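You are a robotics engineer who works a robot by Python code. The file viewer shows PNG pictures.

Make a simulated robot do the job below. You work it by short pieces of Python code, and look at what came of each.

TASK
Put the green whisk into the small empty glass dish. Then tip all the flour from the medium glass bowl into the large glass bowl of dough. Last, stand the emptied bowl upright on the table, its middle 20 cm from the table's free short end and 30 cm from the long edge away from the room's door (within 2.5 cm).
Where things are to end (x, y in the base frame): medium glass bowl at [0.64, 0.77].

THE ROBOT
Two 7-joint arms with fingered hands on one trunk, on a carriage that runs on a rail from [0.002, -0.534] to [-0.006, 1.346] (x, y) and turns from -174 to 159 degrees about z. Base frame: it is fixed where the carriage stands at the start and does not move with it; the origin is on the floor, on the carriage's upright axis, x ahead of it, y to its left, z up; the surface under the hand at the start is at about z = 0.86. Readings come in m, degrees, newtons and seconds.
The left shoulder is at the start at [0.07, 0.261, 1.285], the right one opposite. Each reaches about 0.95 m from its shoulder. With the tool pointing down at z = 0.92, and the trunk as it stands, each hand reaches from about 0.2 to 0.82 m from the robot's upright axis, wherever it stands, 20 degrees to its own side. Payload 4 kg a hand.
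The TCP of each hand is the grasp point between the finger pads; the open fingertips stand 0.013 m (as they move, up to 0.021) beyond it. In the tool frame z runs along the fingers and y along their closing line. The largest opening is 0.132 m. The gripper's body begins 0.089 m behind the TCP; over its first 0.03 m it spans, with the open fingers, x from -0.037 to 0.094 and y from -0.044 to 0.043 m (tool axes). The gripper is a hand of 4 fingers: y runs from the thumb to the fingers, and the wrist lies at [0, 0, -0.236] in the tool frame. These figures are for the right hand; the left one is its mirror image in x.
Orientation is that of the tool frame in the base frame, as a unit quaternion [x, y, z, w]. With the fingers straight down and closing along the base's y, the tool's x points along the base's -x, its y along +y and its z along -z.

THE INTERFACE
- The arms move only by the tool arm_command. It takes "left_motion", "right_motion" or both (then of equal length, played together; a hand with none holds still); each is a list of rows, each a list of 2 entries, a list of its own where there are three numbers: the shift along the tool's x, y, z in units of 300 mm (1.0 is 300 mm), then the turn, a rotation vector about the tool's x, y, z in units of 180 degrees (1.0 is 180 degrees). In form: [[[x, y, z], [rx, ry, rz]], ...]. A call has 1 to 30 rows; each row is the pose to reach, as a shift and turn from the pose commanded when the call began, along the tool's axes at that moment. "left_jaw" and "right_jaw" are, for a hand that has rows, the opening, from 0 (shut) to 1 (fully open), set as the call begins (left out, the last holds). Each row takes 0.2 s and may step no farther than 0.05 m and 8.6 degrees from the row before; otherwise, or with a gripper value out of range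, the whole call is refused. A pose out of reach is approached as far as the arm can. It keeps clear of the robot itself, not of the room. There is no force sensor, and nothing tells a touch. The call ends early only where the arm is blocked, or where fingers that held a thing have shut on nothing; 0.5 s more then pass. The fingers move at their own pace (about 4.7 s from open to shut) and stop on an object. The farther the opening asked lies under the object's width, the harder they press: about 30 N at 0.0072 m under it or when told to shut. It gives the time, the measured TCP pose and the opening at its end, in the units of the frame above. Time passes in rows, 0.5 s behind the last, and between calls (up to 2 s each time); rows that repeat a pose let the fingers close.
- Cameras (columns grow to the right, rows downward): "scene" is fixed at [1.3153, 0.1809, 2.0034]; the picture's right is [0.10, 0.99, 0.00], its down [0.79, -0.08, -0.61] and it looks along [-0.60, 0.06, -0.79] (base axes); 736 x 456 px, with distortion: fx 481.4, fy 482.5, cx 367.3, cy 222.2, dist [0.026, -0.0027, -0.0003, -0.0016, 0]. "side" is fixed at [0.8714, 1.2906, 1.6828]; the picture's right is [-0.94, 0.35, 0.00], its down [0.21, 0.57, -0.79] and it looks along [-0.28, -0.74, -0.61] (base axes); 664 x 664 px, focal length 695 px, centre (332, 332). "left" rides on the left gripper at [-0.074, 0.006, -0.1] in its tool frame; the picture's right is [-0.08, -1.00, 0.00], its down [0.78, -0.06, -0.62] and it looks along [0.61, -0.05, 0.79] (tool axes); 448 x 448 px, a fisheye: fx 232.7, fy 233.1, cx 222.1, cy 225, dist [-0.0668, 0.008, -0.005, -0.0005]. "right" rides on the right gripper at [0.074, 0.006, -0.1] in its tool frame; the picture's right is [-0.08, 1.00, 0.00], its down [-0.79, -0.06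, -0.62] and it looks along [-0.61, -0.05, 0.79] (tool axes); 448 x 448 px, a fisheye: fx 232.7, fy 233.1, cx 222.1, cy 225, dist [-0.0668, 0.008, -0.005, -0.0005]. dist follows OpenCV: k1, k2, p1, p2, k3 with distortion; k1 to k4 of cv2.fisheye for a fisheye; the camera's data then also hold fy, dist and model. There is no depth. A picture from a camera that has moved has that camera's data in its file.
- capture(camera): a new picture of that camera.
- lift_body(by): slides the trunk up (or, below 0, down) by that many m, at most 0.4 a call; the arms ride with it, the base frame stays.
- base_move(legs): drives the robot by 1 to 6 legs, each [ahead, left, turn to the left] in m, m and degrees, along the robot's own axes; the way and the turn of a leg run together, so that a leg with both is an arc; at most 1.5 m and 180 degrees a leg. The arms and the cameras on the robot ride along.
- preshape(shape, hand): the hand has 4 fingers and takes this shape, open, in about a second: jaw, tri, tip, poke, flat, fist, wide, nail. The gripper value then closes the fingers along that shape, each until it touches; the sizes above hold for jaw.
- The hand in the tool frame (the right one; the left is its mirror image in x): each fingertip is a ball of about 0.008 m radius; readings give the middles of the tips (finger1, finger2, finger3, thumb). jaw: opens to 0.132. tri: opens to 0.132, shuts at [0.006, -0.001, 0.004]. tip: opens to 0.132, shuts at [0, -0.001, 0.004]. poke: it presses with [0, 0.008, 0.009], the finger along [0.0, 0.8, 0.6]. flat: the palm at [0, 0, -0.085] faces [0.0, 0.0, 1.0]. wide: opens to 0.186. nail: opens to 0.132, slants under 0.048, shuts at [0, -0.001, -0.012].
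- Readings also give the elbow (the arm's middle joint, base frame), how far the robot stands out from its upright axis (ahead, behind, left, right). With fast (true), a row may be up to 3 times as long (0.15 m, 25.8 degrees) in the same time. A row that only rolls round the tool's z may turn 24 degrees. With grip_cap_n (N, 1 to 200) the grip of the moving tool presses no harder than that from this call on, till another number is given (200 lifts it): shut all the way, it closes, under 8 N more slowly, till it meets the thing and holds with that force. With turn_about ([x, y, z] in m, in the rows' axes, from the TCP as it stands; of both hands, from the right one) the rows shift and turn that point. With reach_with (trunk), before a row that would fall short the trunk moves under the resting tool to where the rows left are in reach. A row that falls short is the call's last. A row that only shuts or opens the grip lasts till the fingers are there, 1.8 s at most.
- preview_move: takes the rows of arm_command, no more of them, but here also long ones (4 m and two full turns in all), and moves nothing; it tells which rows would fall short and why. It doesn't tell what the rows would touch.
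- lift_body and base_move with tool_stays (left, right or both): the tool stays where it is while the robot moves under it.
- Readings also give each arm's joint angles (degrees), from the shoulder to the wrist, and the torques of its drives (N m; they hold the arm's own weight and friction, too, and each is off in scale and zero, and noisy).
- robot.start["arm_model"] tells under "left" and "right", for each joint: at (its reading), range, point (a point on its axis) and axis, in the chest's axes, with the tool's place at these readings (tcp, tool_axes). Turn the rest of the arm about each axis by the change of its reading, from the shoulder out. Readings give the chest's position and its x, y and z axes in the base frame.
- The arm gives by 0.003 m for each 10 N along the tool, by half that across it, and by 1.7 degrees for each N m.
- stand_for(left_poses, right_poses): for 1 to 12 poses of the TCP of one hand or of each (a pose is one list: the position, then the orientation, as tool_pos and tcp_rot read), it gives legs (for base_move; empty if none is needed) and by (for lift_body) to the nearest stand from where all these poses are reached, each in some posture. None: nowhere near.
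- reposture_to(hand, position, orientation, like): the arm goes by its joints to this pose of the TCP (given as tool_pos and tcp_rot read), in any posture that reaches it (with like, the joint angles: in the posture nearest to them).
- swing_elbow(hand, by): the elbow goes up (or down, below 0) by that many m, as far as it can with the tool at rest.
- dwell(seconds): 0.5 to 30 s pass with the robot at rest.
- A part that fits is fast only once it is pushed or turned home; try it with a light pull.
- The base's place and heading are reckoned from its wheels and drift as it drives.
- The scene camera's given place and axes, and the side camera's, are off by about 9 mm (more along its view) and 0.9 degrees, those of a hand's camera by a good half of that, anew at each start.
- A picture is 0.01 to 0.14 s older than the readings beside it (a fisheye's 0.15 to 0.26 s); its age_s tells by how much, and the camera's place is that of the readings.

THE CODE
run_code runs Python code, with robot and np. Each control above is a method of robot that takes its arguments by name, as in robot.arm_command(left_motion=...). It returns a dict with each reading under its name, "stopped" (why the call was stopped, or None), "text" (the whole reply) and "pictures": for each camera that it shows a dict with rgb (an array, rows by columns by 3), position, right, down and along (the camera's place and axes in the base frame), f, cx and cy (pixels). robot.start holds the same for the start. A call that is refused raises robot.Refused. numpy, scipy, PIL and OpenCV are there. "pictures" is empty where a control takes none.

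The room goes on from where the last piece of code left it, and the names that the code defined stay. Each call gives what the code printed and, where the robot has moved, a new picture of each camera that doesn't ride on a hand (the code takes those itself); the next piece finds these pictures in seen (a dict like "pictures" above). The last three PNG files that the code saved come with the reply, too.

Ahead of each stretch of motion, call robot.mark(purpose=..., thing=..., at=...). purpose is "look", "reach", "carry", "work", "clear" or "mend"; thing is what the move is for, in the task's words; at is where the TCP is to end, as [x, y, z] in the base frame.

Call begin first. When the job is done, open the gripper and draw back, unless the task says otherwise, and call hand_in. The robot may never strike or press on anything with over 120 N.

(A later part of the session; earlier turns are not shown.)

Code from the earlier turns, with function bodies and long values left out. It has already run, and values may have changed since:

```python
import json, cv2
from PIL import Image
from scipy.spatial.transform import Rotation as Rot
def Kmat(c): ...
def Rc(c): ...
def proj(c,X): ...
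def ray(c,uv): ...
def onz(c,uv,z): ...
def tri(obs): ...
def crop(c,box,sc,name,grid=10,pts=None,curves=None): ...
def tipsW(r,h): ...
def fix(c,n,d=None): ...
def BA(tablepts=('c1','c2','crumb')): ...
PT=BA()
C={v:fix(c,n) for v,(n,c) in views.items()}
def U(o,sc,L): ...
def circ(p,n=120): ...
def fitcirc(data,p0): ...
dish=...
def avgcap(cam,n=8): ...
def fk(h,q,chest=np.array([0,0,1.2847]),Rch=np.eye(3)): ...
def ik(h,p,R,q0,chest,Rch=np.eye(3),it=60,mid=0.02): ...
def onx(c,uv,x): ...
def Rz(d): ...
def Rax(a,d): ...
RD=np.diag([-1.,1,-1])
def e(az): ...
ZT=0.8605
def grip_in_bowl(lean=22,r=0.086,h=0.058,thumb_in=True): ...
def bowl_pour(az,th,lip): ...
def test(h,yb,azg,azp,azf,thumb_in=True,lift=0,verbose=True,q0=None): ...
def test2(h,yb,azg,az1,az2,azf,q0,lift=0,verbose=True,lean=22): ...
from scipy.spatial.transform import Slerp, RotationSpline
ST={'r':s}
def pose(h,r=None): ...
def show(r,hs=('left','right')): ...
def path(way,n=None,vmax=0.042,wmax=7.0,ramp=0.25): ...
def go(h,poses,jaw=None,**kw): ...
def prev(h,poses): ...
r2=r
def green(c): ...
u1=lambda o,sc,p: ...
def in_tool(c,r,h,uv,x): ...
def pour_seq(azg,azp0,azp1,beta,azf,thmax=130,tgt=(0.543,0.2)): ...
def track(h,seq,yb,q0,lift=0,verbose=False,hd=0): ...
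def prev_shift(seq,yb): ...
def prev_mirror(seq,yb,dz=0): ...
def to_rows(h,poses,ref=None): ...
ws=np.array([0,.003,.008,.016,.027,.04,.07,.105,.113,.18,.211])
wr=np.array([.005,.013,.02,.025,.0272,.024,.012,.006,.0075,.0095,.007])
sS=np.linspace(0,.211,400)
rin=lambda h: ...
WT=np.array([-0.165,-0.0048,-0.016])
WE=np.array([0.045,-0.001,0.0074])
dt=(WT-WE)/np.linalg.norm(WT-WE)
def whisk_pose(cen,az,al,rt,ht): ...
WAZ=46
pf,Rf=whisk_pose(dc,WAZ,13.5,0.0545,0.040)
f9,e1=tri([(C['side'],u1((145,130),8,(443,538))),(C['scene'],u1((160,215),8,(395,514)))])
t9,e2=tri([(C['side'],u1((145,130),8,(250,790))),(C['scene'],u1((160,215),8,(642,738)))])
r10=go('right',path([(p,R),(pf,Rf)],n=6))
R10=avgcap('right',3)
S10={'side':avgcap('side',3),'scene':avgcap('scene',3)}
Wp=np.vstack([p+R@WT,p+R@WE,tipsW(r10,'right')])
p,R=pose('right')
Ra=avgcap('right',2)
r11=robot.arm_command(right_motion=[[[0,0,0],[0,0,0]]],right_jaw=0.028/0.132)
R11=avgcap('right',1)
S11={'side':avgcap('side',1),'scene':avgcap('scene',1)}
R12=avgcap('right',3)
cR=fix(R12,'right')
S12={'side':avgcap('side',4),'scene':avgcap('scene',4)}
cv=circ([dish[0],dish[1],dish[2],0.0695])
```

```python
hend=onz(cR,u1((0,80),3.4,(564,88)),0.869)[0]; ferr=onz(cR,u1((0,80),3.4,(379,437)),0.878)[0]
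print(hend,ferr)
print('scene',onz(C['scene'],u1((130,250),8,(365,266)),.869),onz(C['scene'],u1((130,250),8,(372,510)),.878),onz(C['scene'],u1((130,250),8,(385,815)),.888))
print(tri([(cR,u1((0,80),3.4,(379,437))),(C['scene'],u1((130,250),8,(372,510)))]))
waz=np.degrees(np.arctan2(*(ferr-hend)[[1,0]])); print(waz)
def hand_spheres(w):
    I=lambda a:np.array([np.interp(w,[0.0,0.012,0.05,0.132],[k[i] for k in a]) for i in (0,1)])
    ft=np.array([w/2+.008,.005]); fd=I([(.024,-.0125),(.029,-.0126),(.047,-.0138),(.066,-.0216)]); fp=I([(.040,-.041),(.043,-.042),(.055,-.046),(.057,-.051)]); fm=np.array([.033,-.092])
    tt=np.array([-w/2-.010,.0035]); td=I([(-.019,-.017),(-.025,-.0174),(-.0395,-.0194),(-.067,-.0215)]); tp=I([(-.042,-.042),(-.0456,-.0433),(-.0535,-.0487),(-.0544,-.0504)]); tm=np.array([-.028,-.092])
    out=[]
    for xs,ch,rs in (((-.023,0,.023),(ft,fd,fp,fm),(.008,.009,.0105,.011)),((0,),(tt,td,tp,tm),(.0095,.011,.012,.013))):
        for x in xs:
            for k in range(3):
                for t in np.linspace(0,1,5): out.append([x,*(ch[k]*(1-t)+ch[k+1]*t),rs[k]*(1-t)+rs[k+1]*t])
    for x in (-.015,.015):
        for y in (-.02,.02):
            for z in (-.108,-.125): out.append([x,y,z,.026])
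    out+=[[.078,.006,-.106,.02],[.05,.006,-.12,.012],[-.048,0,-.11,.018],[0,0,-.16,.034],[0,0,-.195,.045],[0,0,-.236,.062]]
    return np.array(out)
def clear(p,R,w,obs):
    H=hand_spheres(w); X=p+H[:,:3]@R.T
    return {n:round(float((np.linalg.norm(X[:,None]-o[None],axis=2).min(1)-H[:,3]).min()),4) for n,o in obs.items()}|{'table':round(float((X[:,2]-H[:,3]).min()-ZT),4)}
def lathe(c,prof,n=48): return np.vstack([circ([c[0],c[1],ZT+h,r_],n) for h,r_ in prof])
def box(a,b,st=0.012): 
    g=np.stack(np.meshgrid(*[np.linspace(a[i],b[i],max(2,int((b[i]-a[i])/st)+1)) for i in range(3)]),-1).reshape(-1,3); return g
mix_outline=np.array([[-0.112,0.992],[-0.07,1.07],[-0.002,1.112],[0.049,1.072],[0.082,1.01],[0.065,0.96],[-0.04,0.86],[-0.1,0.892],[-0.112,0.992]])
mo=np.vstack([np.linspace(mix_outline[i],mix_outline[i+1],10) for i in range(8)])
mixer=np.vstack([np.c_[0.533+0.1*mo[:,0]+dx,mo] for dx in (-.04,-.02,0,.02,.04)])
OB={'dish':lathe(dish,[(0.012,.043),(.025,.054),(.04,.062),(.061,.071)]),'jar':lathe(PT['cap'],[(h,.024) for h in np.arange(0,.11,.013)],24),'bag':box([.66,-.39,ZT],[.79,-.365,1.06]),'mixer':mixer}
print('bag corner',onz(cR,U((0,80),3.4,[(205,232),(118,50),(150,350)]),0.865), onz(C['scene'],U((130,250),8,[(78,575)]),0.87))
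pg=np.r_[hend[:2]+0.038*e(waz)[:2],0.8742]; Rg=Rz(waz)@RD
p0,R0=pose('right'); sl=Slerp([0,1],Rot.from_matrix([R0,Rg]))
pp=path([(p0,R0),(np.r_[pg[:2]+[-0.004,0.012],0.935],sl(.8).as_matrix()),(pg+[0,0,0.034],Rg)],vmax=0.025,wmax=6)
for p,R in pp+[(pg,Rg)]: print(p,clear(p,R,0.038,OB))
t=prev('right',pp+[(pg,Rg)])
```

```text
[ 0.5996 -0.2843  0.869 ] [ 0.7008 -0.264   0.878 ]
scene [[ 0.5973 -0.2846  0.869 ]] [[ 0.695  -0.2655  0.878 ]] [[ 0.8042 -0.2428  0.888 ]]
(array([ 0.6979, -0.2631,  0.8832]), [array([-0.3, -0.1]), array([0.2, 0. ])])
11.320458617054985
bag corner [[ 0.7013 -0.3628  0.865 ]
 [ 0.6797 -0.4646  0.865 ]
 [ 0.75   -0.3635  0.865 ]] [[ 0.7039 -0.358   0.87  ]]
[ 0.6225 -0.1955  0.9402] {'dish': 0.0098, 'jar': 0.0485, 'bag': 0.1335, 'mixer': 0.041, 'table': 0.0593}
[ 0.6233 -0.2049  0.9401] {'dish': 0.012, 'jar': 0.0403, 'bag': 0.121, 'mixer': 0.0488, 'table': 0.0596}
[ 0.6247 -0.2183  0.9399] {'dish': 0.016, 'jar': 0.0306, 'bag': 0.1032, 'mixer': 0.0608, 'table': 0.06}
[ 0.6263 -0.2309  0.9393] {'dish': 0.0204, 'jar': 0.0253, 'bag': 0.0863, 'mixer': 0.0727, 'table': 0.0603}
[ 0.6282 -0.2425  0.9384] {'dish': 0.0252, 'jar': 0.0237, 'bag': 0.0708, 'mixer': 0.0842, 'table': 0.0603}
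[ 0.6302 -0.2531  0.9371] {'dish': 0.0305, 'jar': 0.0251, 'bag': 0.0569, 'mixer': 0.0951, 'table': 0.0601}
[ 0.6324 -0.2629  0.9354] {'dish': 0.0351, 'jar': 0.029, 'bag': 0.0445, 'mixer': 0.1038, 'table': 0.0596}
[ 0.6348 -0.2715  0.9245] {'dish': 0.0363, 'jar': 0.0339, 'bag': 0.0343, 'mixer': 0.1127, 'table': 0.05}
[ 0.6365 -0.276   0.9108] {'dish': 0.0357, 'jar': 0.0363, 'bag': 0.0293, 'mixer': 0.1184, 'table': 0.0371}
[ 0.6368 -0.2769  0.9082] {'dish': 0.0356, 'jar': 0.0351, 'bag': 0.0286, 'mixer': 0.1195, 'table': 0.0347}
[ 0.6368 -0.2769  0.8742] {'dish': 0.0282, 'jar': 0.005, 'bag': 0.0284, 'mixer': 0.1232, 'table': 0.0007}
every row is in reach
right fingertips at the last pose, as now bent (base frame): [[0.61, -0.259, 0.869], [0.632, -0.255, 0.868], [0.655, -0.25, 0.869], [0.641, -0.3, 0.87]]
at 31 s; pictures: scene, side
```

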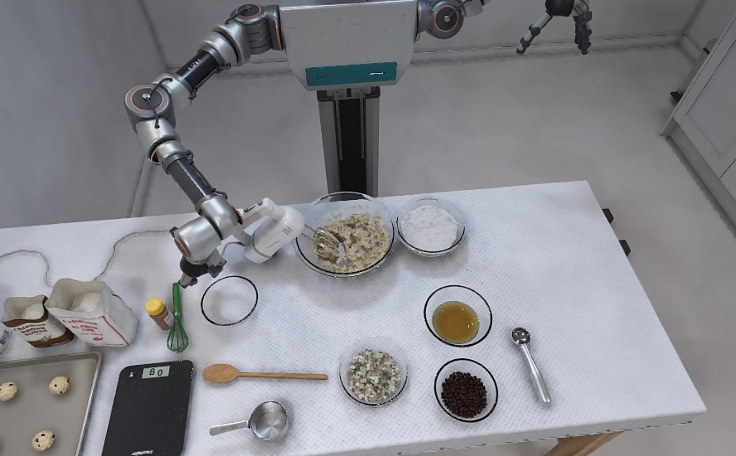

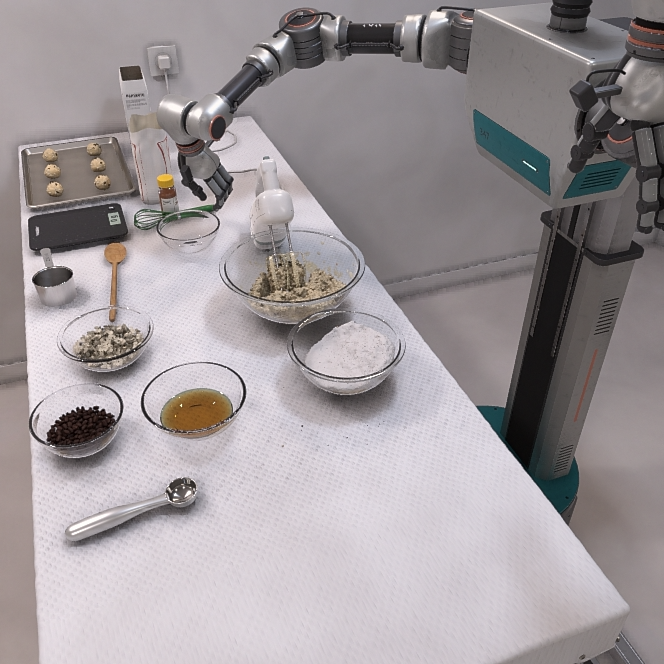

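```python
def in_tool_y(c,r,h,uv,y):
    p,R=pose(h,r); o=R.T@(c['position']-p); v=ray(c,uv)@R; t=(y-o[1])/v[:,1]; return o+v*t[:,None]
print('block',in_tool_y(C['side'],r2,'right',U((370,330),4,[(486,448),(475,522),(555,448),(545,530)]),0.0))
Rg=Rax(e(waz+90),-6)@Rz(waz)@RD; pg=np.r_[hend[:2]+0.035*e(waz)[:2],0.876]
print(Rg[:,2],clear(pg,Rg,0.038,OB))
p0,R0=pose('right'); sl=Slerp([0,1],Rot.from_matrix([R0,Rg]))
pp=path([(p0,R0),(np.r_[pg[:2]+[-0.006,0.012],0.937],sl(.8).as_matrix()),(pg-0.032*Rg[:,2],Rg)],vmax=0.025,wmax=6)
print({k:min(clear(p,R,0.038,OB)[k] for p,R in pp) for k in OB})
t=prev('right',pp+[(pg,Rg)])
if 'every row' in t['text']:
    robot.mark(purpose='mend',thing='green whisk',at=[float(x) for x in pg])
    r13=go('right',pp,jaw=0.04/0.132)
    R13=avgcap('right',2); cR=fix(R13,'right')
    crop(R13,(70,60,400,390),3.3,'a.png',pts=proj(cR,[hend,ferr,pg+0.005*Rg[:,2],PT['cap']]))
    crop(avgcap('side',2),(125,130,255,260),8,'b.png',grid=5)
```

```text
block [[-0.0585  0.     -0.1352]
 [-0.0573  0.     -0.1036]
 [-0.038   0.     -0.1337]
 [-0.0355  0.     -0.0984]]
[ 0.1025  0.0205 -0.9945] {'dish': 0.0329, 'jar': 0.0164, 'bag': 0.0301, 'mixer': 0.1226, 'table': 0.0001}
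{'dish': 0.0099, 'jar': 0.0288, 'bag': 0.0317, 'mixer': 0.0409}
every row is in reach
right fingertips at the last pose, as now bent (base frame): [[0.607, -0.26, 0.868], [0.63, -0.255, 0.87], [0.652, -0.251, 0.873], [0.639, -0.3, 0.872]]
t 33.2 stopped None base [0.0009, 0.236, 0.2] chest [-0.0008, 0.2384, 1.2801]
right [0.6296, -0.2773, 0.9075] [-0.099, 0.994, 0.006, 0.054] w 0.0389 
  q [82.0, 60.6, -101.0, 84.8, 86.2, -65.8, -75.5] tau [19.57, 5.2, 10.13, -2.46, -0.44, -0.15, -0.25] elb [0.2809, -0.3305, 1.2442] 
  tips [[0.022, 0.0275, 0.005], [0.0005, 0.0278, 0.0058], [-0.023, 0.0287, 0.0047], [-0.0006, -0.03, 0.0036]]
at 33 s; pictures: scene, side, a.png, b.png
```

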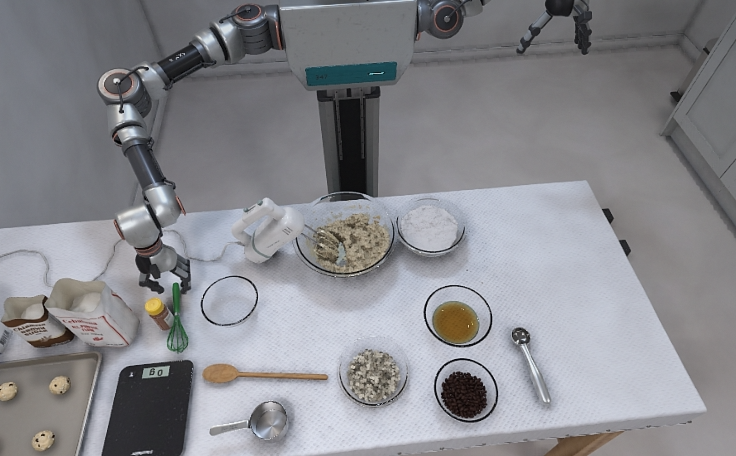

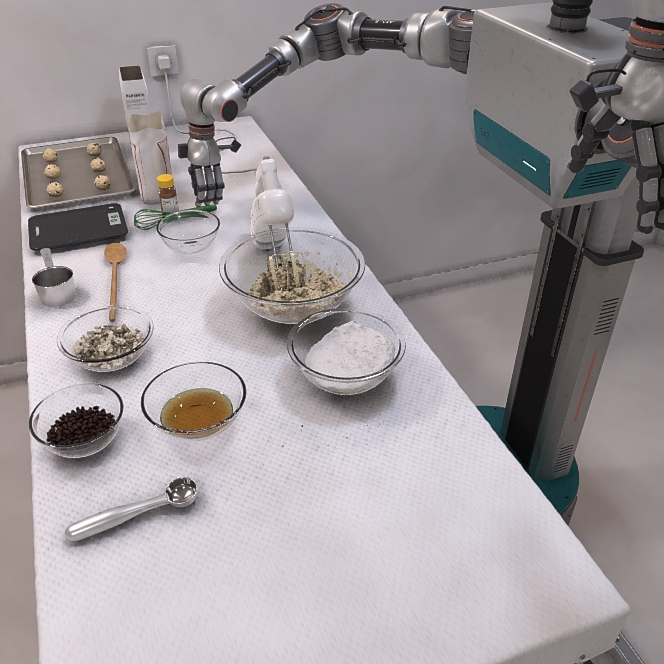

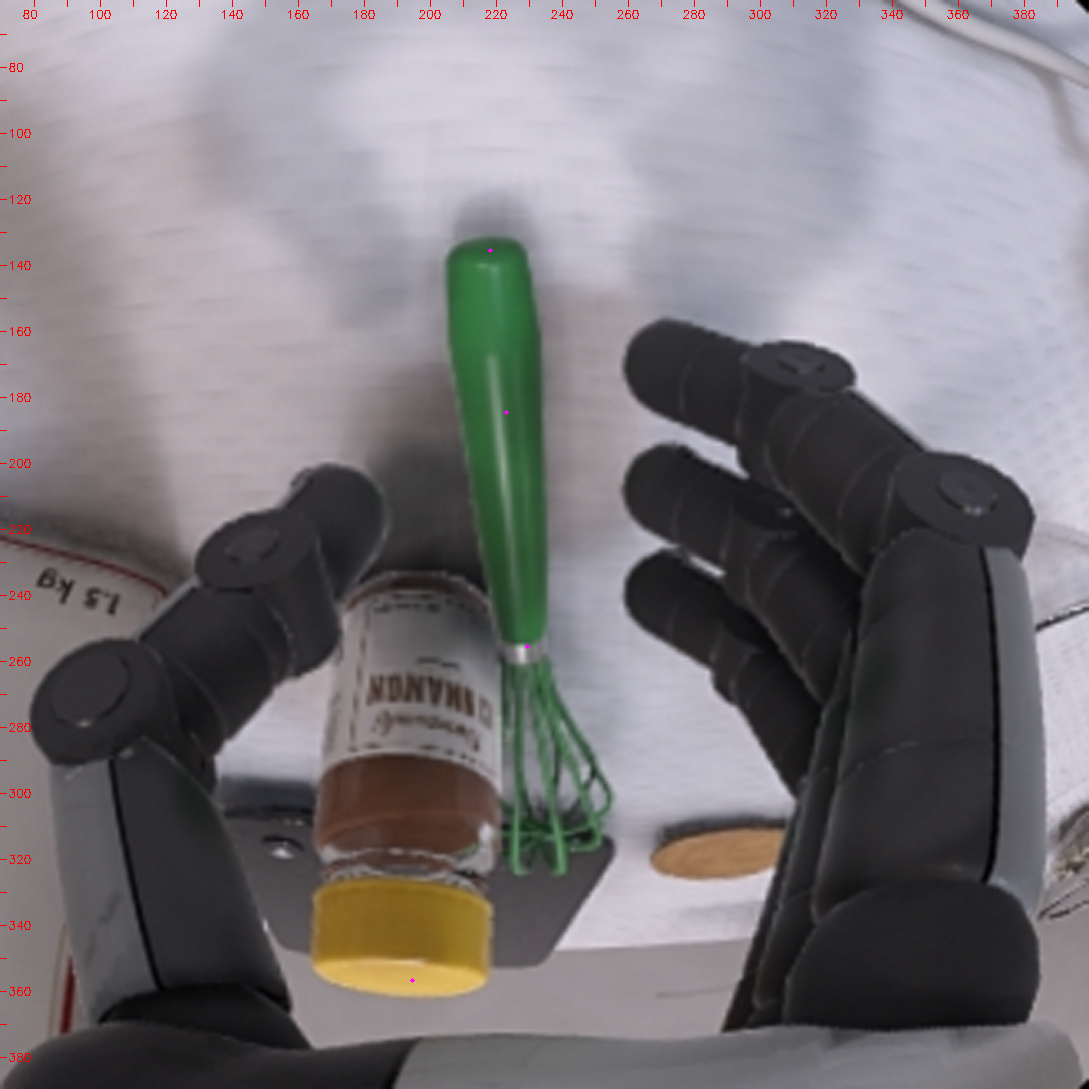

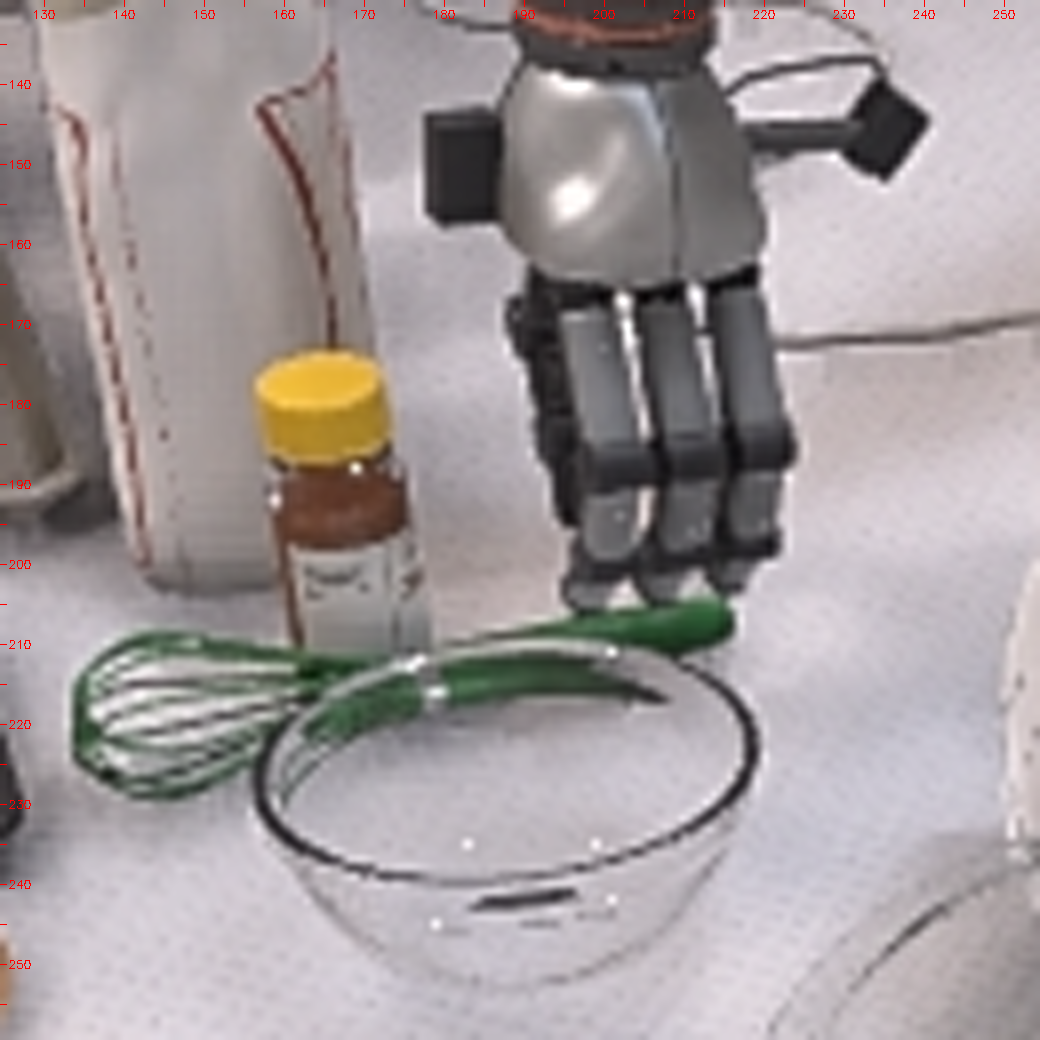

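```python
Rg=Rax(e(waz+91.5),-6)@Rz(waz+1.5)@RD; pg=np.r_[hend[:2]+0.035*e(waz)[:2]+0.0005*e(waz+90)[:2],0.8766]
r=go('right',path([pose('right'),(pg,Rg)],n=4),jaw=0.033/0.132)
r=robot.arm_command(right_motion=[[[0,0,0],[0,0,0]]],right_jaw=0.0,grip_cap_n=20); ST['r']=r; show(r,('right',)); r14=r
R14=avgcap('right',2); cR=fix(R14,'right')
crop(R14,(70,60,400,390),3.3,'a.png',pts=proj(cR,tipsW(r,'right')))
```

```text
t 34.4 stopped None base [0.0009, 0.236, 0.2] chest [-0.0009, 0.2385, 1.2802]
right [0.6338, -0.2768, 0.8764] [-0.11, 0.993, 0.009, 0.048] w 0.0329 
  q [78.8, 58.1, -100.9, 80.4, 86.6, -63.4, -78.5] tau [17.61, 4.98, 8.33, -2.73, -0.4, -0.06, -0.28] elb [0.2922, -0.3224, 1.2318] 
  tips [[0.0233, 0.0239, 0.0053], [0.0001, 0.0239, 0.0052], [-0.0224, 0.0248, 0.0061], [-0.0004, -0.0253, 0.0031]]
t 36.3 stopped None base [0.0009, 0.236, 0.2] chest [-0.0007, 0.2386, 1.2801]
right [0.6339, -0.2765, 0.8762] [-0.11, 0.993, 0.009, 0.048] w 0.0129 
  q [78.8, 58.1, -100.9, 80.5, 86.6, -63.4, -78.5] tau [18.69, 5.65, 8.6, -3.12, -0.37, -0.33, -0.32] elb [0.2922, -0.3224, 1.2318] 
  tips [[0.0227, 0.0148, 0.0047], [0.0001, 0.0152, 0.0056], [-0.0223, 0.0126, 0.0047], [0.0006, -0.0137, 0.0021]]
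at 36 s; pictures: scene, side, a.png
```

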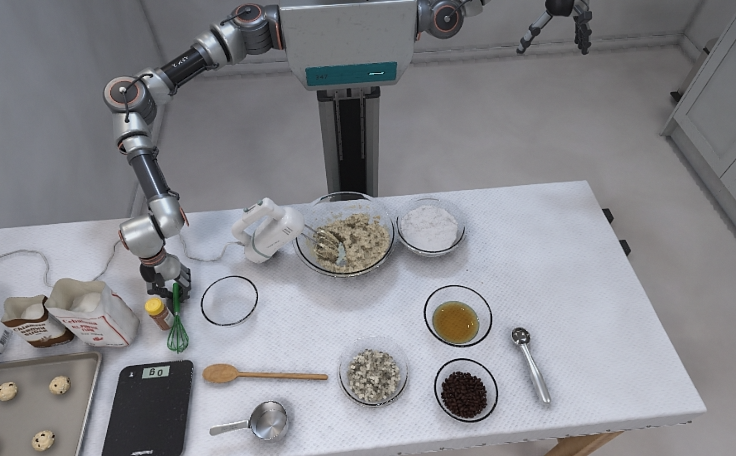

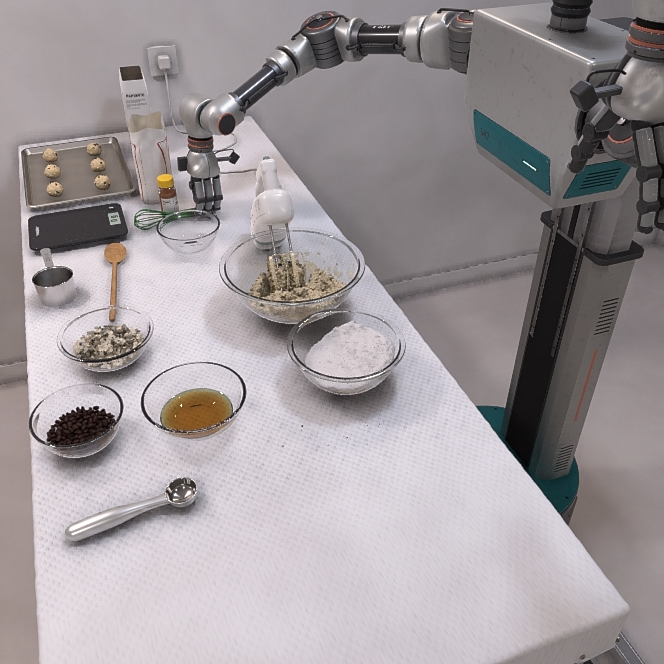

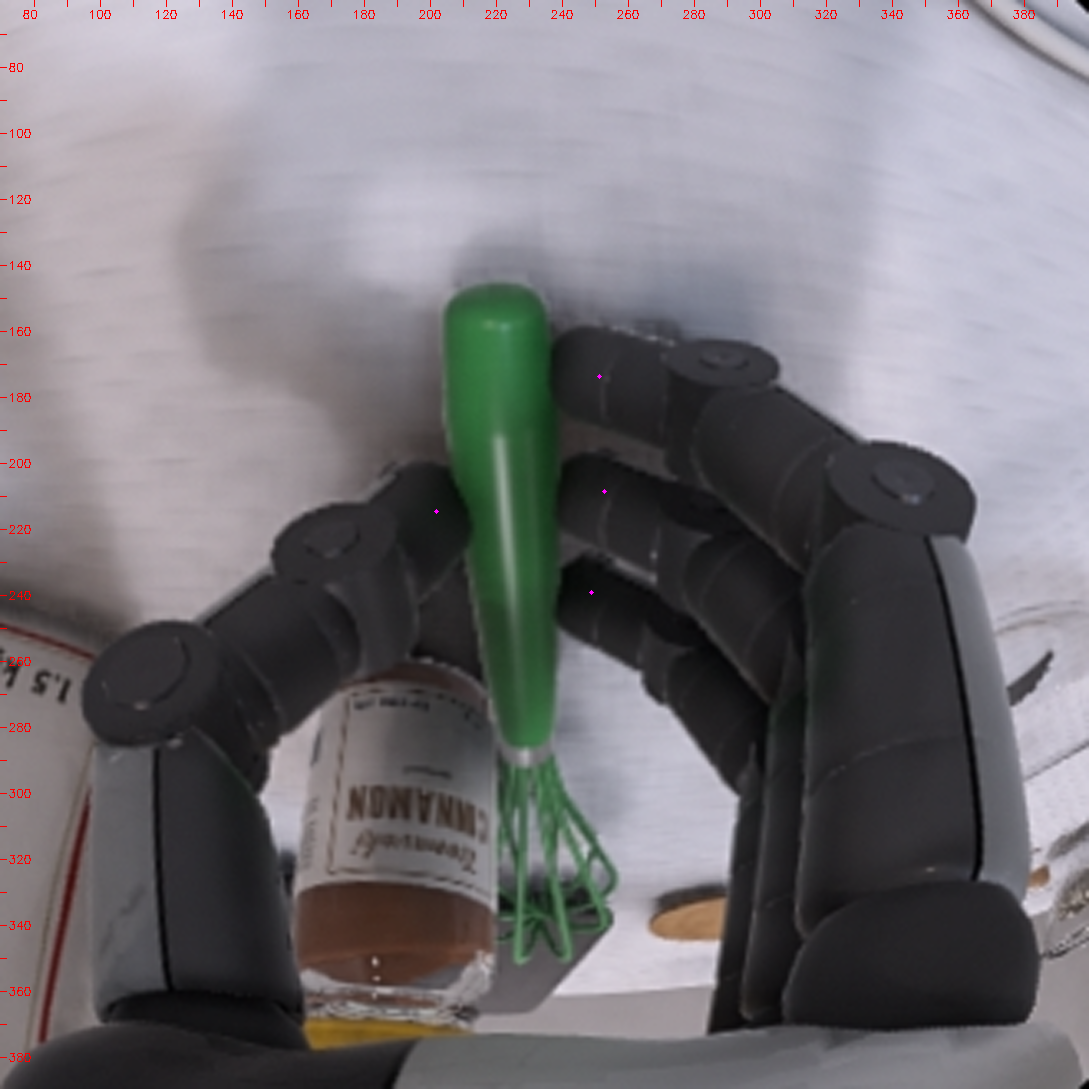

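```python
WE=in_tool(cR,r14,'right',U((70,60),3.3,[(497,292)]),0.035)[0]; WT=in_tool(cR,r14,'right',U((70,60),3.3,[(537,916)]),-0.173)[0]; WF=in_tool(cR,r14,'right',U((70,60),3.3,[(526,752)]),-0.067)[0]
print(WE,WF,WT)
WE=np.array([0.035,0.0005,0.0065]); WT=np.array([-0.173,WT[1],0.004]); dt=(WT-WE)/np.linalg.norm(WT-WE)
wrE=lambda s_:np.interp(0.211-s_,ws,wr)
for al in (15,18,21,24,27):
    a=np.radians(al); d=np.array([np.cos(a),-np.sin(a)]); nn=np.array([np.sin(a),np.cos(a)]); best=None
    for sc in np.arange(0.08,0.14,0.0005):
        ax0=np.array([-0.0675,0.0603])+nn*wrE(sc)
        m=sS<0.06; ctr=ax0+np.outer(sc-sS[m],d); pts=ctr-np.outer(wrE(sS[m]),nn)
        if np.all(np.abs(pts[:,0])<rin(pts[:,1])): best=(round(float(sc),4),(ax0+sc*d).round(4))
    print(al,best)
def whisk_pose2(cen,az,al,re_,he):
    d=np.cos(np.radians(al))*e(az)+[0,0,np.sin(np.radians(al))]
    R=Rot.align_vectors([d,e(az+90)],[dt,[0,1,0]],weights=[np.inf,1])[0].as_matrix()
    end=np.r_[np.array(cen)-re_*e(az)[:2],ZT+he]
    return end-R@WE,R
WAZ=48; dc=np.array([0.6945,-0.1215])
pf,Rf=whisk_pose2(dc,WAZ,21,0.0405,0.0265); print(pf,clear(pf,Rf,0.013,OB),clear(pf,Rf,0.032,OB))
pov=pf+[0,0,0.035]+0.004*e(WAZ)
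p0,R0=pose('right'); sl=Slerp([0,1],Rot.from_matrix([R0,Rf]))
pp=path([(p0,R0),(p0+[-0.004,0.008,0.035],sl(.06).as_matrix()),(p0+[0.008,0.045,0.088],sl(.4).as_matrix()),(pov+[-0.004,-0.018,0.028],sl(.92).as_matrix()),(pov,Rf)],vmax=0.026,wmax=6); print(len(pp))
def wclear(p,R,obs):
    s_=np.linspace(0,.208,40); X=p+(WE+np.outer(s_,dt))@R.T
    return {n:round(float((np.linalg.norm(X[:,None]-o[None],axis=2).min(1)-wrE(s_)).min()),4) for n,o in obs.items() if n in('dish','jar')}
for p,R in pp: print(p,clear(p,R,0.013,OB),wclear(p,R,OB))
t=prev('right',pp+[(pf,Rf)])
```

```text
[ 0.035  -0.0003  0.0128] [-0.067  -0.0027  0.001 ] [-0.173  -0.0053  0.0054]
15 (0.123, array([0.0536, 0.0371]))
18 (0.121, array([0.0502, 0.0311]))
21 (0.118, array([0.0455, 0.0255]))
24 (0.1155, array([0.0411, 0.0203]))
27 (0.112, array([0.0355, 0.0157]))
[ 0.6875 -0.1286  0.9052] {'dish': 0.0041, 'jar': 0.0746, 'bag': 0.1278, 'mixer': 0.0614, 'table': 0.0239} {'dish': 0.0008, 'jar': 0.0746, 'bag': 0.1278, 'mixer': 0.0556, 'table': 0.0238}
13
[ 0.6335 -0.2763  0.878 ] {'dish': 0.0386, 'jar': 0.0178, 'bag': 0.0354, 'mixer': 0.1302, 'table': 0.0024} {'dish': 0.0599, 'jar': -0.0008}
[ 0.6317 -0.2746  0.8888] {'dish': 0.0396, 'jar': 0.0284, 'bag': 0.0377, 'mixer': 0.1273, 'table': 0.0131} {'dish': 0.0522, 'jar': 0.001}
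[ 0.6299 -0.2691  0.9093] {'dish': 0.0426, 'jar': 0.0421, 'bag': 0.0431, 'mixer': 0.1201, 'table': 0.0334} {'dish': 0.04, 'jar': 0.0064}
[ 0.6316 -0.2598  0.9321] {'dish': 0.0432, 'jar': 0.0372, 'bag': 0.0503, 'mixer': 0.1112, 'table': 0.0557} {'dish': 0.0302, 'jar': 0.0206}
[ 0.636  -0.2471  0.9529] {'dish': 0.0421, 'jar': 0.0348, 'bag': 0.0612, 'mixer': 0.1007, 'table': 0.0759} {'dish': 0.035, 'jar': 0.0349}
[ 0.6428 -0.2291  0.9645] {'dish': 0.0396, 'jar': 0.0367, 'bag': 0.0787, 'mixer': 0.0899, 'table': 0.0867} {'dish': 0.0416, 'jar': 0.0517}
[ 0.6536 -0.2074  0.9662] {'dish': 0.0353, 'jar': 0.0398, 'bag': 0.0949, 'mixer': 0.0778, 'table': 0.0877} {'dish': 0.0347, 'jar': 0.0666}
[ 0.6658 -0.1858  0.9673] {'dish': 0.0295, 'jar': 0.0485, 'bag': 0.1104, 'mixer': 0.0692, 'table': 0.088} {'dish': 0.0286, 'jar': 0.0786}
[ 0.6776 -0.164   0.968 ] {'dish': 0.0285, 'jar': 0.0623, 'bag': 0.1271, 'mixer': 0.0649, 'table': 0.088} {'dish': 0.0234, 'jar': 0.0888}
[ 0.6864 -0.1428  0.9682] {'dish': 0.0377, 'jar': 0.0803, 'bag': 0.1367, 'mixer': 0.0636, 'table': 0.0873} {'dish': 0.0279, 'jar': 0.1019}
[ 0.6895 -0.1305  0.9519] {'dish': 0.0335, 'jar': 0.0858, 'bag': 0.1439, 'mixer': 0.0628, 'table': 0.0708} {'dish': 0.0264, 'jar': 0.1116}
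[ 0.6901 -0.1263  0.9419] {'dish': 0.0274, 'jar': 0.0877, 'bag': 0.1454, 'mixer': 0.0627, 'table': 0.0606} {'dish': 0.0277, 'jar': 0.1151}
[ 0.6902 -0.1256  0.9402] {'dish': 0.0264, 'jar': 0.0882, 'bag': 0.1449, 'mixer': 0.0625, 'table': 0.0589} {'dish': 0.027, 'jar': 0.1157}
every row is in reach
right fingertips at the last pose, as now bent (base frame): [[0.663, -0.135, 0.892], [0.677, -0.118, 0.9], [0.692, -0.103, 0.908], [0.698, -0.137, 0.903]]
at 36 s; pictures: scene, side
```

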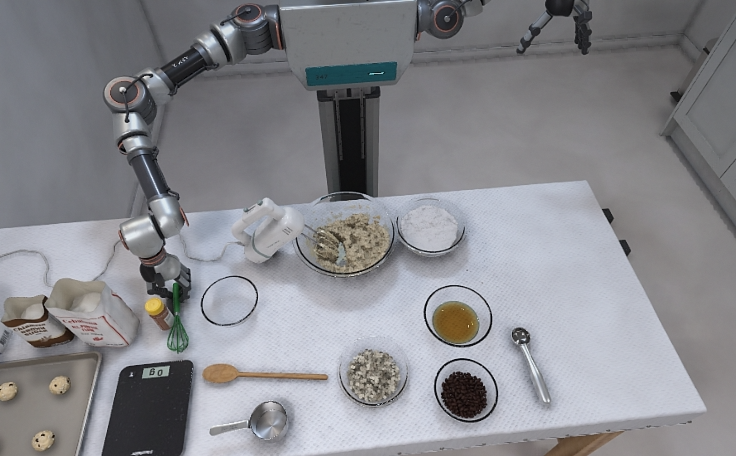

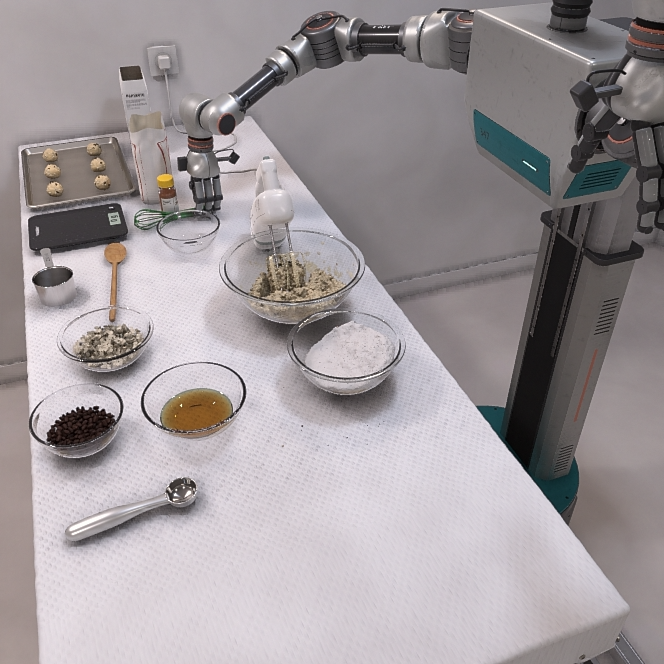

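```python
OB['dish']=lathe(dish,[(0.012,.043),(.025,.054),(.04,.062),(.061,.071),(.061,.066),(.05,.062),(.042,.0585),(.034,.0545),(.027,.0505),(.02,.045),(.015,.04)],72)
def whisk_pose3(az,al,re_,he,roll,lat):
    p,R=whisk_pose2(dc,az,al,re_,he); end=p+R@WE-lat*e(az+90); R=R@Rax(dt,roll); return end-R@WE,R
for al,re_,he in ((21,.0405,.0265),(22.5,.039,.024),(23,.036,.024)):
    for roll in (-12,0,8,14,20):
        for lat in (0,0.005):
            p,R=whisk_pose3(WAZ,al,re_,he,roll,lat); print(al,roll,lat,clear(p,R,0.013,OB)['dish'],clear(p,R,0.028,OB),wclear(p,R,OB)['dish'])
```

```text
21 -12 0 -0.0063 {'dish': -0.0089, 'jar': 0.0871, 'bag': 0.1658, 'mixer': 0.0369, 'table': 0.0196} -0.001
21 -12 0.005 -0.0047 {'dish': -0.0066, 'jar': 0.0836, 'bag': 0.1613, 'mixer': 0.0417, 'table': 0.0196} -0.0012
21 0 0 0.0002 {'dish': -0.0025, 'jar': 0.0746, 'bag': 0.1278, 'mixer': 0.0569, 'table': 0.0239} -0.001
21 0 0.005 0.0025 {'dish': 0.0004, 'jar': 0.0704, 'bag': 0.1242, 'mixer': 0.0614, 'table': 0.0239} -0.0012
21 8 0 0.0042 {'dish': 0.0017, 'jar': 0.0609, 'bag': 0.1047, 'mixer': 0.0626, 'table': 0.0267} -0.001
21 8 0.005 0.0064 {'dish': 0.004, 'jar': 0.057, 'bag': 0.1016, 'mixer': 0.0672, 'table': 0.0267} -0.0012
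21 14 0 0.0033 {'dish': 0.0021, 'jar': 0.0514, 'bag': 0.0888, 'mixer': 0.0677, 'table': 0.0268} -0.001
21 14 0.005 0.0009 {'dish': -0.0008, 'jar': 0.0477, 'bag': 0.0857, 'mixer': 0.0724, 'table': 0.0268} -0.0012
21 20 0 -0.0026 {'dish': -0.0031, 'jar': 0.0427, 'bag': 0.0729, 'mixer': 0.0735, 'table': 0.0246} -0.001
21 20 0.005 -0.0041 {'dish': -0.0067, 'jar': 0.0393, 'bag': 0.0699, 'mixer': 0.0782, 'table': 0.0246} -0.0012
22.5 -12 0 -0.0065 {'dish': -0.008, 'jar': 0.0868, 'bag': 0.1632, 'mixer': 0.0358, 'table': 0.0174} -0.0008
22.5 -12 0.005 -0.0069 {'dish': -0.006, 'jar': 0.0832, 'bag': 0.1591, 'mixer': 0.0405, 'table': 0.0174} -0.001
22.5 0 0 -0.0014 {'dish': -0.0027, 'jar': 0.0729, 'bag': 0.1237, 'mixer': 0.0569, 'table': 0.0216} -0.0008
22.5 0 0.005 0.0014 {'dish': -0.0011, 'jar': 0.0687, 'bag': 0.12, 'mixer': 0.0615, 'table': 0.0216} -0.001
22.5 8 0 0.0036 {'dish': 0.0005, 'jar': 0.0591, 'bag': 0.1, 'mixer': 0.0628, 'table': 0.0244} -0.0008
22.5 8 0.005 0.005 {'dish': 0.0031, 'jar': 0.0551, 'bag': 0.0968, 'mixer': 0.0674, 'table': 0.0244} -0.001
22.5 14 0 0.0016 {'dish': 0.0009, 'jar': 0.0496, 'bag': 0.0841, 'mixer': 0.0677, 'table': 0.0252} -0.0008
22.5 14 0.005 -0.0002 {'dish': -0.0023, 'jar': 0.0458, 'bag': 0.0811, 'mixer': 0.0725, 'table': 0.0252} -0.001
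22.5 20 0 -0.0041 {'dish': -0.005, 'jar': 0.0401, 'bag': 0.0685, 'mixer': 0.0734, 'table': 0.023} -0.0008
22.5 20 0.005 -0.0061 {'dish': -0.008, 'jar': 0.037, 'bag': 0.0654, 'mixer': 0.0782, 'table': 0.023} -0.001
23 -12 0 -0.0077 {'dish': -0.0067, 'jar': 0.0885, 'bag': 0.1636, 'mixer': 0.0362, 'table': 0.0175} -0.0002
23 -12 0.005 -0.0051 {'dish': -0.0072, 'jar': 0.0849, 'bag': 0.1594, 'mixer': 0.0409, 'table': 0.0175} -0.0004
23 0 0 0.0002 {'dish': -0.0023, 'jar': 0.0737, 'bag': 0.124, 'mixer': 0.0581, 'table': 0.0217} -0.0002
23 0 0.005 0.0034 {'dish': 0.0003, 'jar': 0.0694, 'bag': 0.1204, 'mixer': 0.0625, 'table': 0.0217} -0.0004
23 8 0 0.005 {'dish': 0.002, 'jar': 0.06, 'bag': 0.1004, 'mixer': 0.0638, 'table': 0.0245} -0.0002
23 8 0.005 0.0056 {'dish': 0.0039, 'jar': 0.0561, 'bag': 0.0973, 'mixer': 0.0684, 'table': 0.0245} -0.0004
23 14 0 0.0024 {'dish': 0.0018, 'jar': 0.0506, 'bag': 0.0846, 'mixer': 0.0686, 'table': 0.0255} -0.0002
23 14 0.005 0.0002 {'dish': -0.0019, 'jar': 0.0469, 'bag': 0.0816, 'mixer': 0.0733, 'table': 0.0255} -0.0004
23 20 0 -0.004 {'dish': -0.0049, 'jar': 0.0411, 'bag': 0.069, 'mixer': 0.0742, 'table': 0.0233} -0.0002
23 20 0.005 -0.0059 {'dish': -0.007, 'jar': 0.0379, 'bag': 0.0659, 'mixer': 0.0789, 'table': 0.0233} -0.0004
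at 36 s; pictures: none, as the robot has not moved
```

```python
pf,Rf=whisk_pose3(WAZ,20.5,0.0405,0.028,8,0.004); print(pf,clear(pf,Rf,0.028,OB),wclear(pf,Rf,OB))
pov=pf+[0,0,0.03]+0.003*e(WAZ)
p0,R0=pose('right'); sl=Slerp([0,1],Rot.from_matrix([R0,Rf]))
pp=path([(p0,R0),(p0+[-0.004,0.010,0.035],Rz(2)@R0),(p0+[0.008,0.047,0.088],sl(.38).as_matrix()),(pov+[-0.004,-0.018,0.028],sl(.92).as_matrix()),(pov,Rf)],vmax=0.024,wmax=6); print(len(pp))
print({k:min(clear(p,R,0.013,OB)[k] for p,R in pp) for k in OB},[wclear(p,R,OB)['jar'] for p,R in pp[:4]])
t=prev('right',pp+[(pf,Rf)])
if 'every row' in t['text']:
    robot.mark(purpose='carry',thing='green whisk',at=[float(x) for x in pf])
    r15=go('right',pp)
    R15=avgcap('right',3); cR=fix(R15,'right'); S15={'side':avgcap('side',3),'scene':avgcap('scene',3)}
    p,R=pose('right'); Wp=np.vstack([p+R@WT,p+R@WE,p+R@(WE+.102*dt),tipsW(r15,'right')])
    crop(R15,(50,30,400,390),3.1,'a.png',curves=[proj(cR,circ([*dc,dish[2],0.0695]))],pts=proj(cR,Wp))
    crop(S15['side'],(125,140,255,260),8,'b.png',pts=proj(C['side'],Wp),grid=5)
    crop(S15['scene'],(170,225,290,345),8,'c.png',pts=proj(C['scene'],Wp),grid=5)
```

```text
[ 0.6912 -0.1317  0.9065] {'dish': 0.0045, 'jar': 0.0589, 'bag': 0.1044, 'mixer': 0.0664, 'table': 0.0281} {'dish': -0.0008, 'jar': 0.1102}
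14
{'dish': 0.0246, 'jar': 0.0174, 'bag': 0.0355, 'mixer': 0.0714} [-0.0005, -0.0005, 0.0067, 0.0182]
every row is in reach
right fingertips at the last pose, as now bent (base frame): [[0.666, -0.138, 0.896], [0.68, -0.121, 0.903], [0.695, -0.106, 0.911], [0.702, -0.14, 0.902]]
t 39.6 stopped None base [0.0009, 0.236, 0.2] chest [-0.0005, 0.2383, 1.2803]
right [0.6912, -0.1291, 0.9381] [-0.426, 0.886, 0.125, 0.133] w 0.0126 
  q [80.8, 49.6, -92.5, 77.8, 101.0, -63.8, -117.0] tau [21.8, 4.53, 10.54, -2.31, -0.3, 0.08, -0.21] elb [0.3348, -0.2839, 1.2394] 
  tips [[0.0227, 0.0148, 0.0047], [0.0001, 0.0152, 0.0056], [-0.0223, 0.0126, 0.0047], [0.0006, -0.0137, 0.0021]]
at 40 s; pictures: scene, side, a.png, b.png, c.png
```

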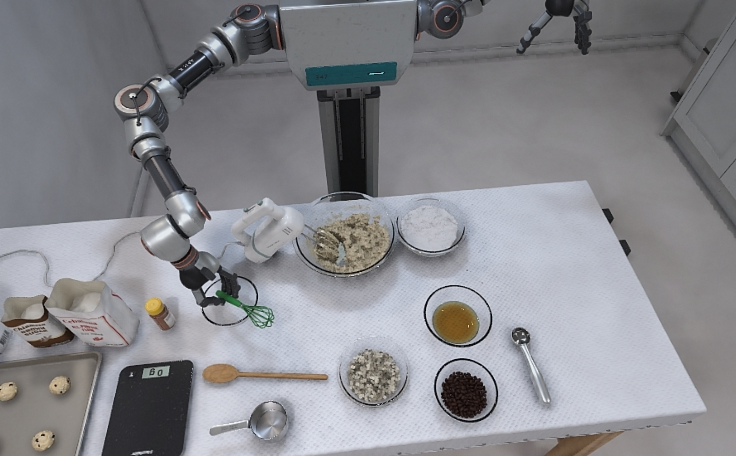

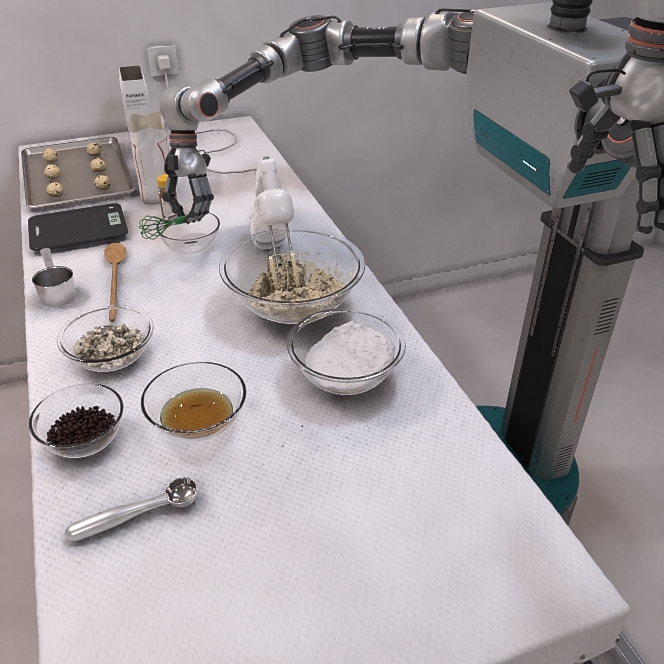

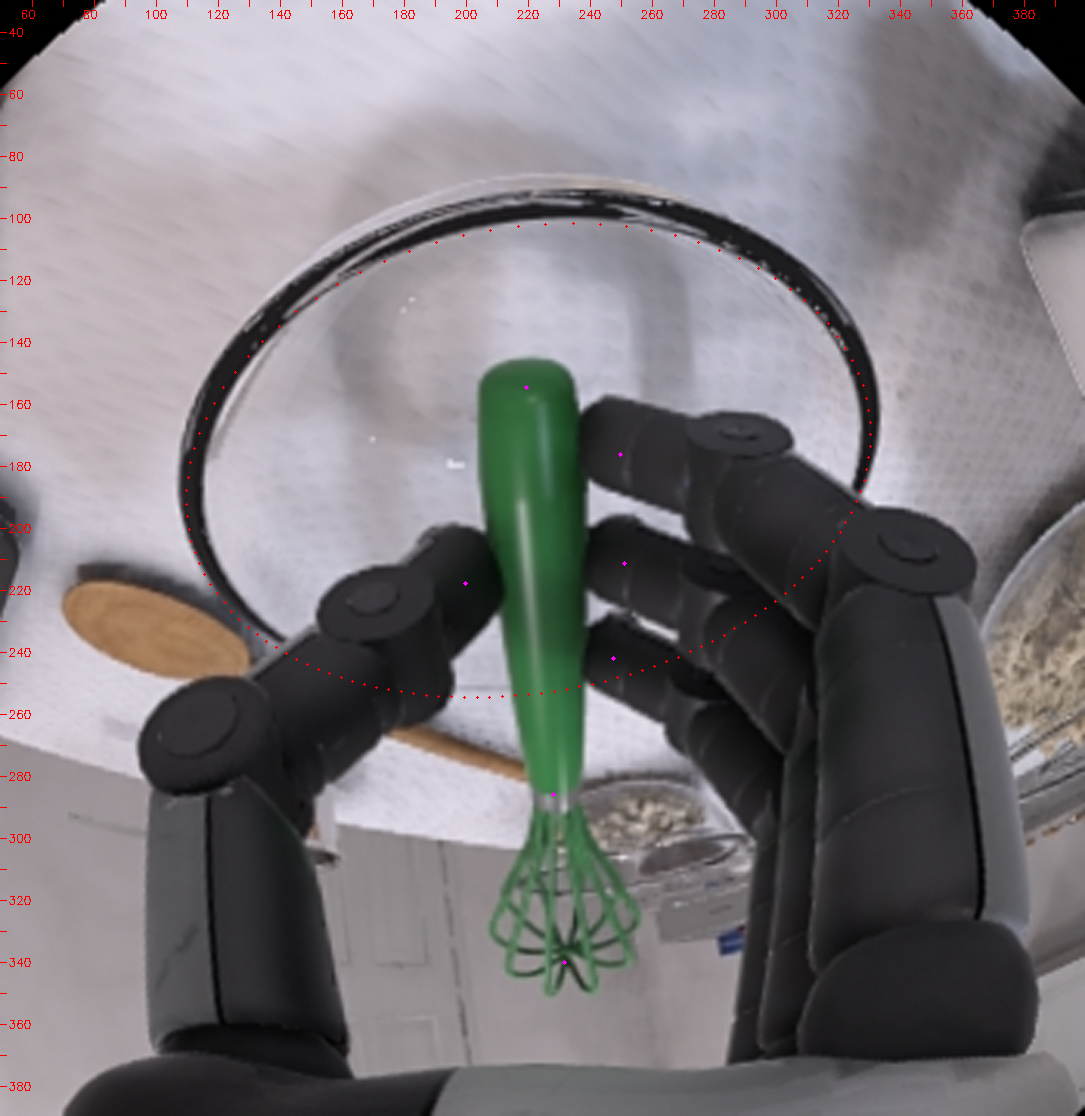

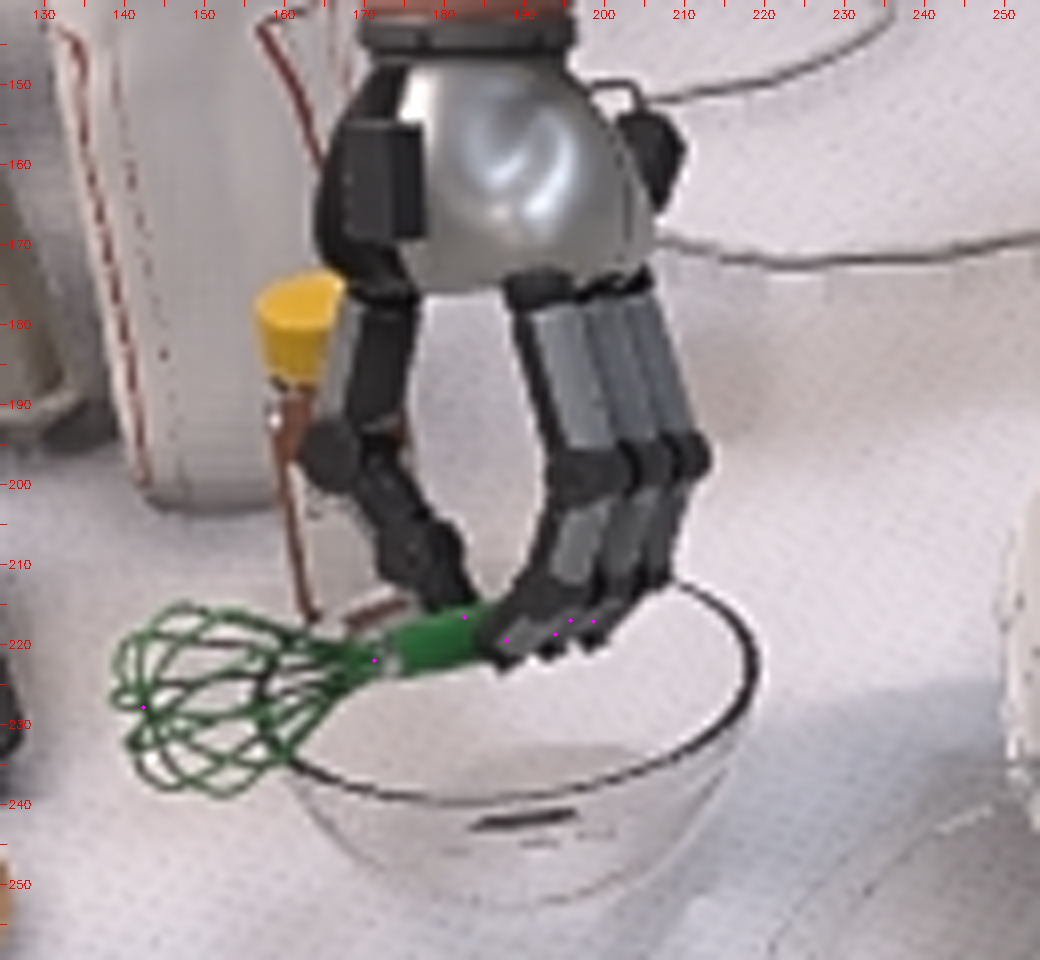

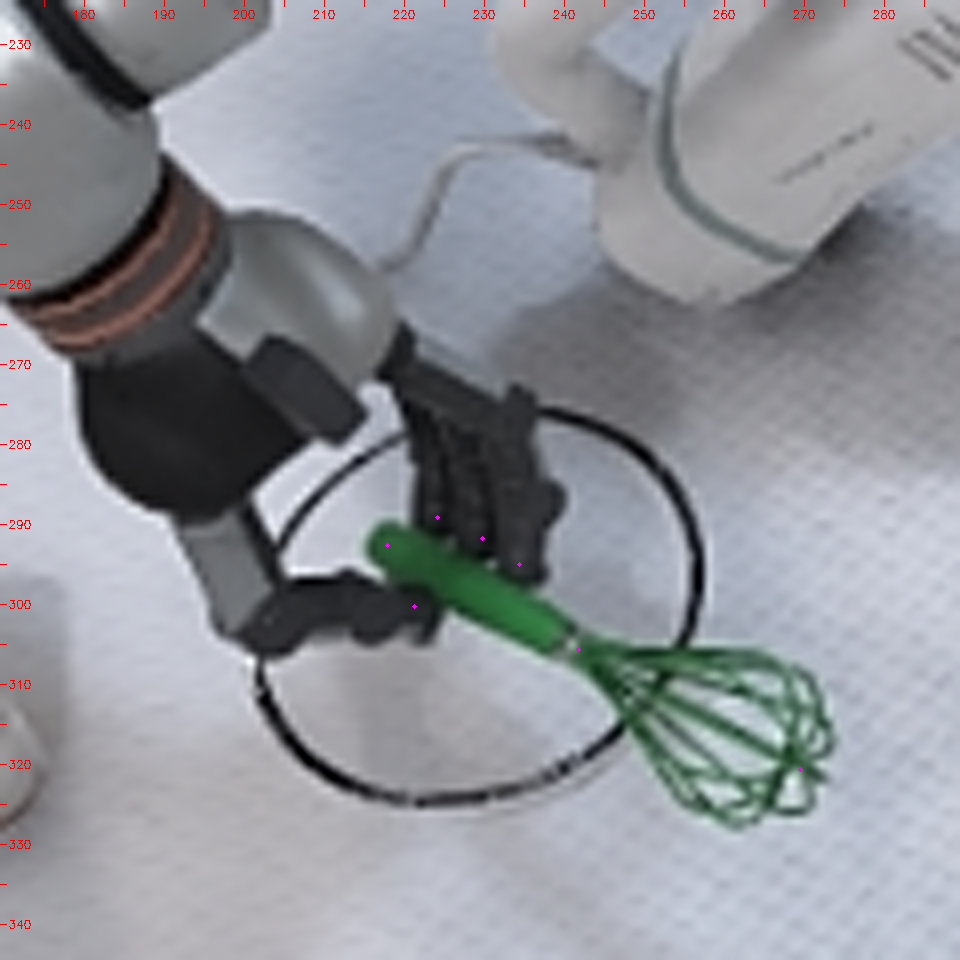

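```python
r16=go('right',path([pose('right'),(pf,Rf)],n=6))
robot.mark(purpose='clear',thing='green whisk',at=[0.66,-0.16,1.05])
r17=robot.arm_command(right_motion=[[[0,0,0],[0,0,0]]],right_jaw=0.030/0.132); ST['r']=r17; show(r17,('right',))
R17=avgcap('right',1); cR=fix(R17,'right')
crop(R17,(50,30,400,390),3.1,'a.png')
def two(name,b1,b2,sc):
    a=avgcap('side',1)['rgb'][b1[1]:b1[3],b1[0]:b1[2]]; b=avgcap('scene',1)['rgb'][b2[1]:b2[3],b2[0]:b2[2]]
    H=int(a.shape[0]*sc); rs=lambda im:cv2.resize(im,(int(im.shape[1]*H/im.shape[0]),H),interpolation=cv2.INTER_CUBIC)
    Image.fromarray(np.hstack([rs(a),rs(b)])).save(name)
two('b.png',(130,155,245,265),(180,235,295,345),6)
```

```text
t 41.3 stopped None base [0.0009, 0.236, 0.2] chest [-0.0008, 0.2384, 1.2803]
right [0.6924, -0.1296, 0.9065] [-0.426, 0.885, 0.134, 0.131] w 0.0125 
  q [77.5, 47.9, -91.7, 74.0, 101.5, -62.2, -119.8] tau [21.43, 5.53, 9.17, -2.33, -0.24, -0.01, -0.27] elb [0.3373, -0.2738, 1.2183] 
  tips [[0.0227, 0.0148, 0.0047], [0.0003, 0.0141, 0.0042], [-0.0223, 0.0126, 0.0047], [-0.0003, -0.0152, 0.0037]]
t 42.6 stopped None base [0.0009, 0.236, 0.2] chest [-0.0005, 0.2383, 1.2803]
right [0.6925, -0.1298, 0.9062] [-0.426, 0.885, 0.134, 0.131] w 0.0281 
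  q [77.5, 47.9, -91.8, 74.0, 101.5, -62.2, -119.8] tau [22.42, 5.31, 9.57, -2.03, -0.15, -0.03, -0.27] elb [0.3373, -0.2738, 1.2183] 
  tips [[0.023, 0.0226, 0.0062], [-0.0002, 0.0224, 0.0048], [-0.0224, 0.0232, 0.0048], [0.0, -0.0233, 0.0041]]
at 43 s; pictures: scene, side, a.png, b.png
```

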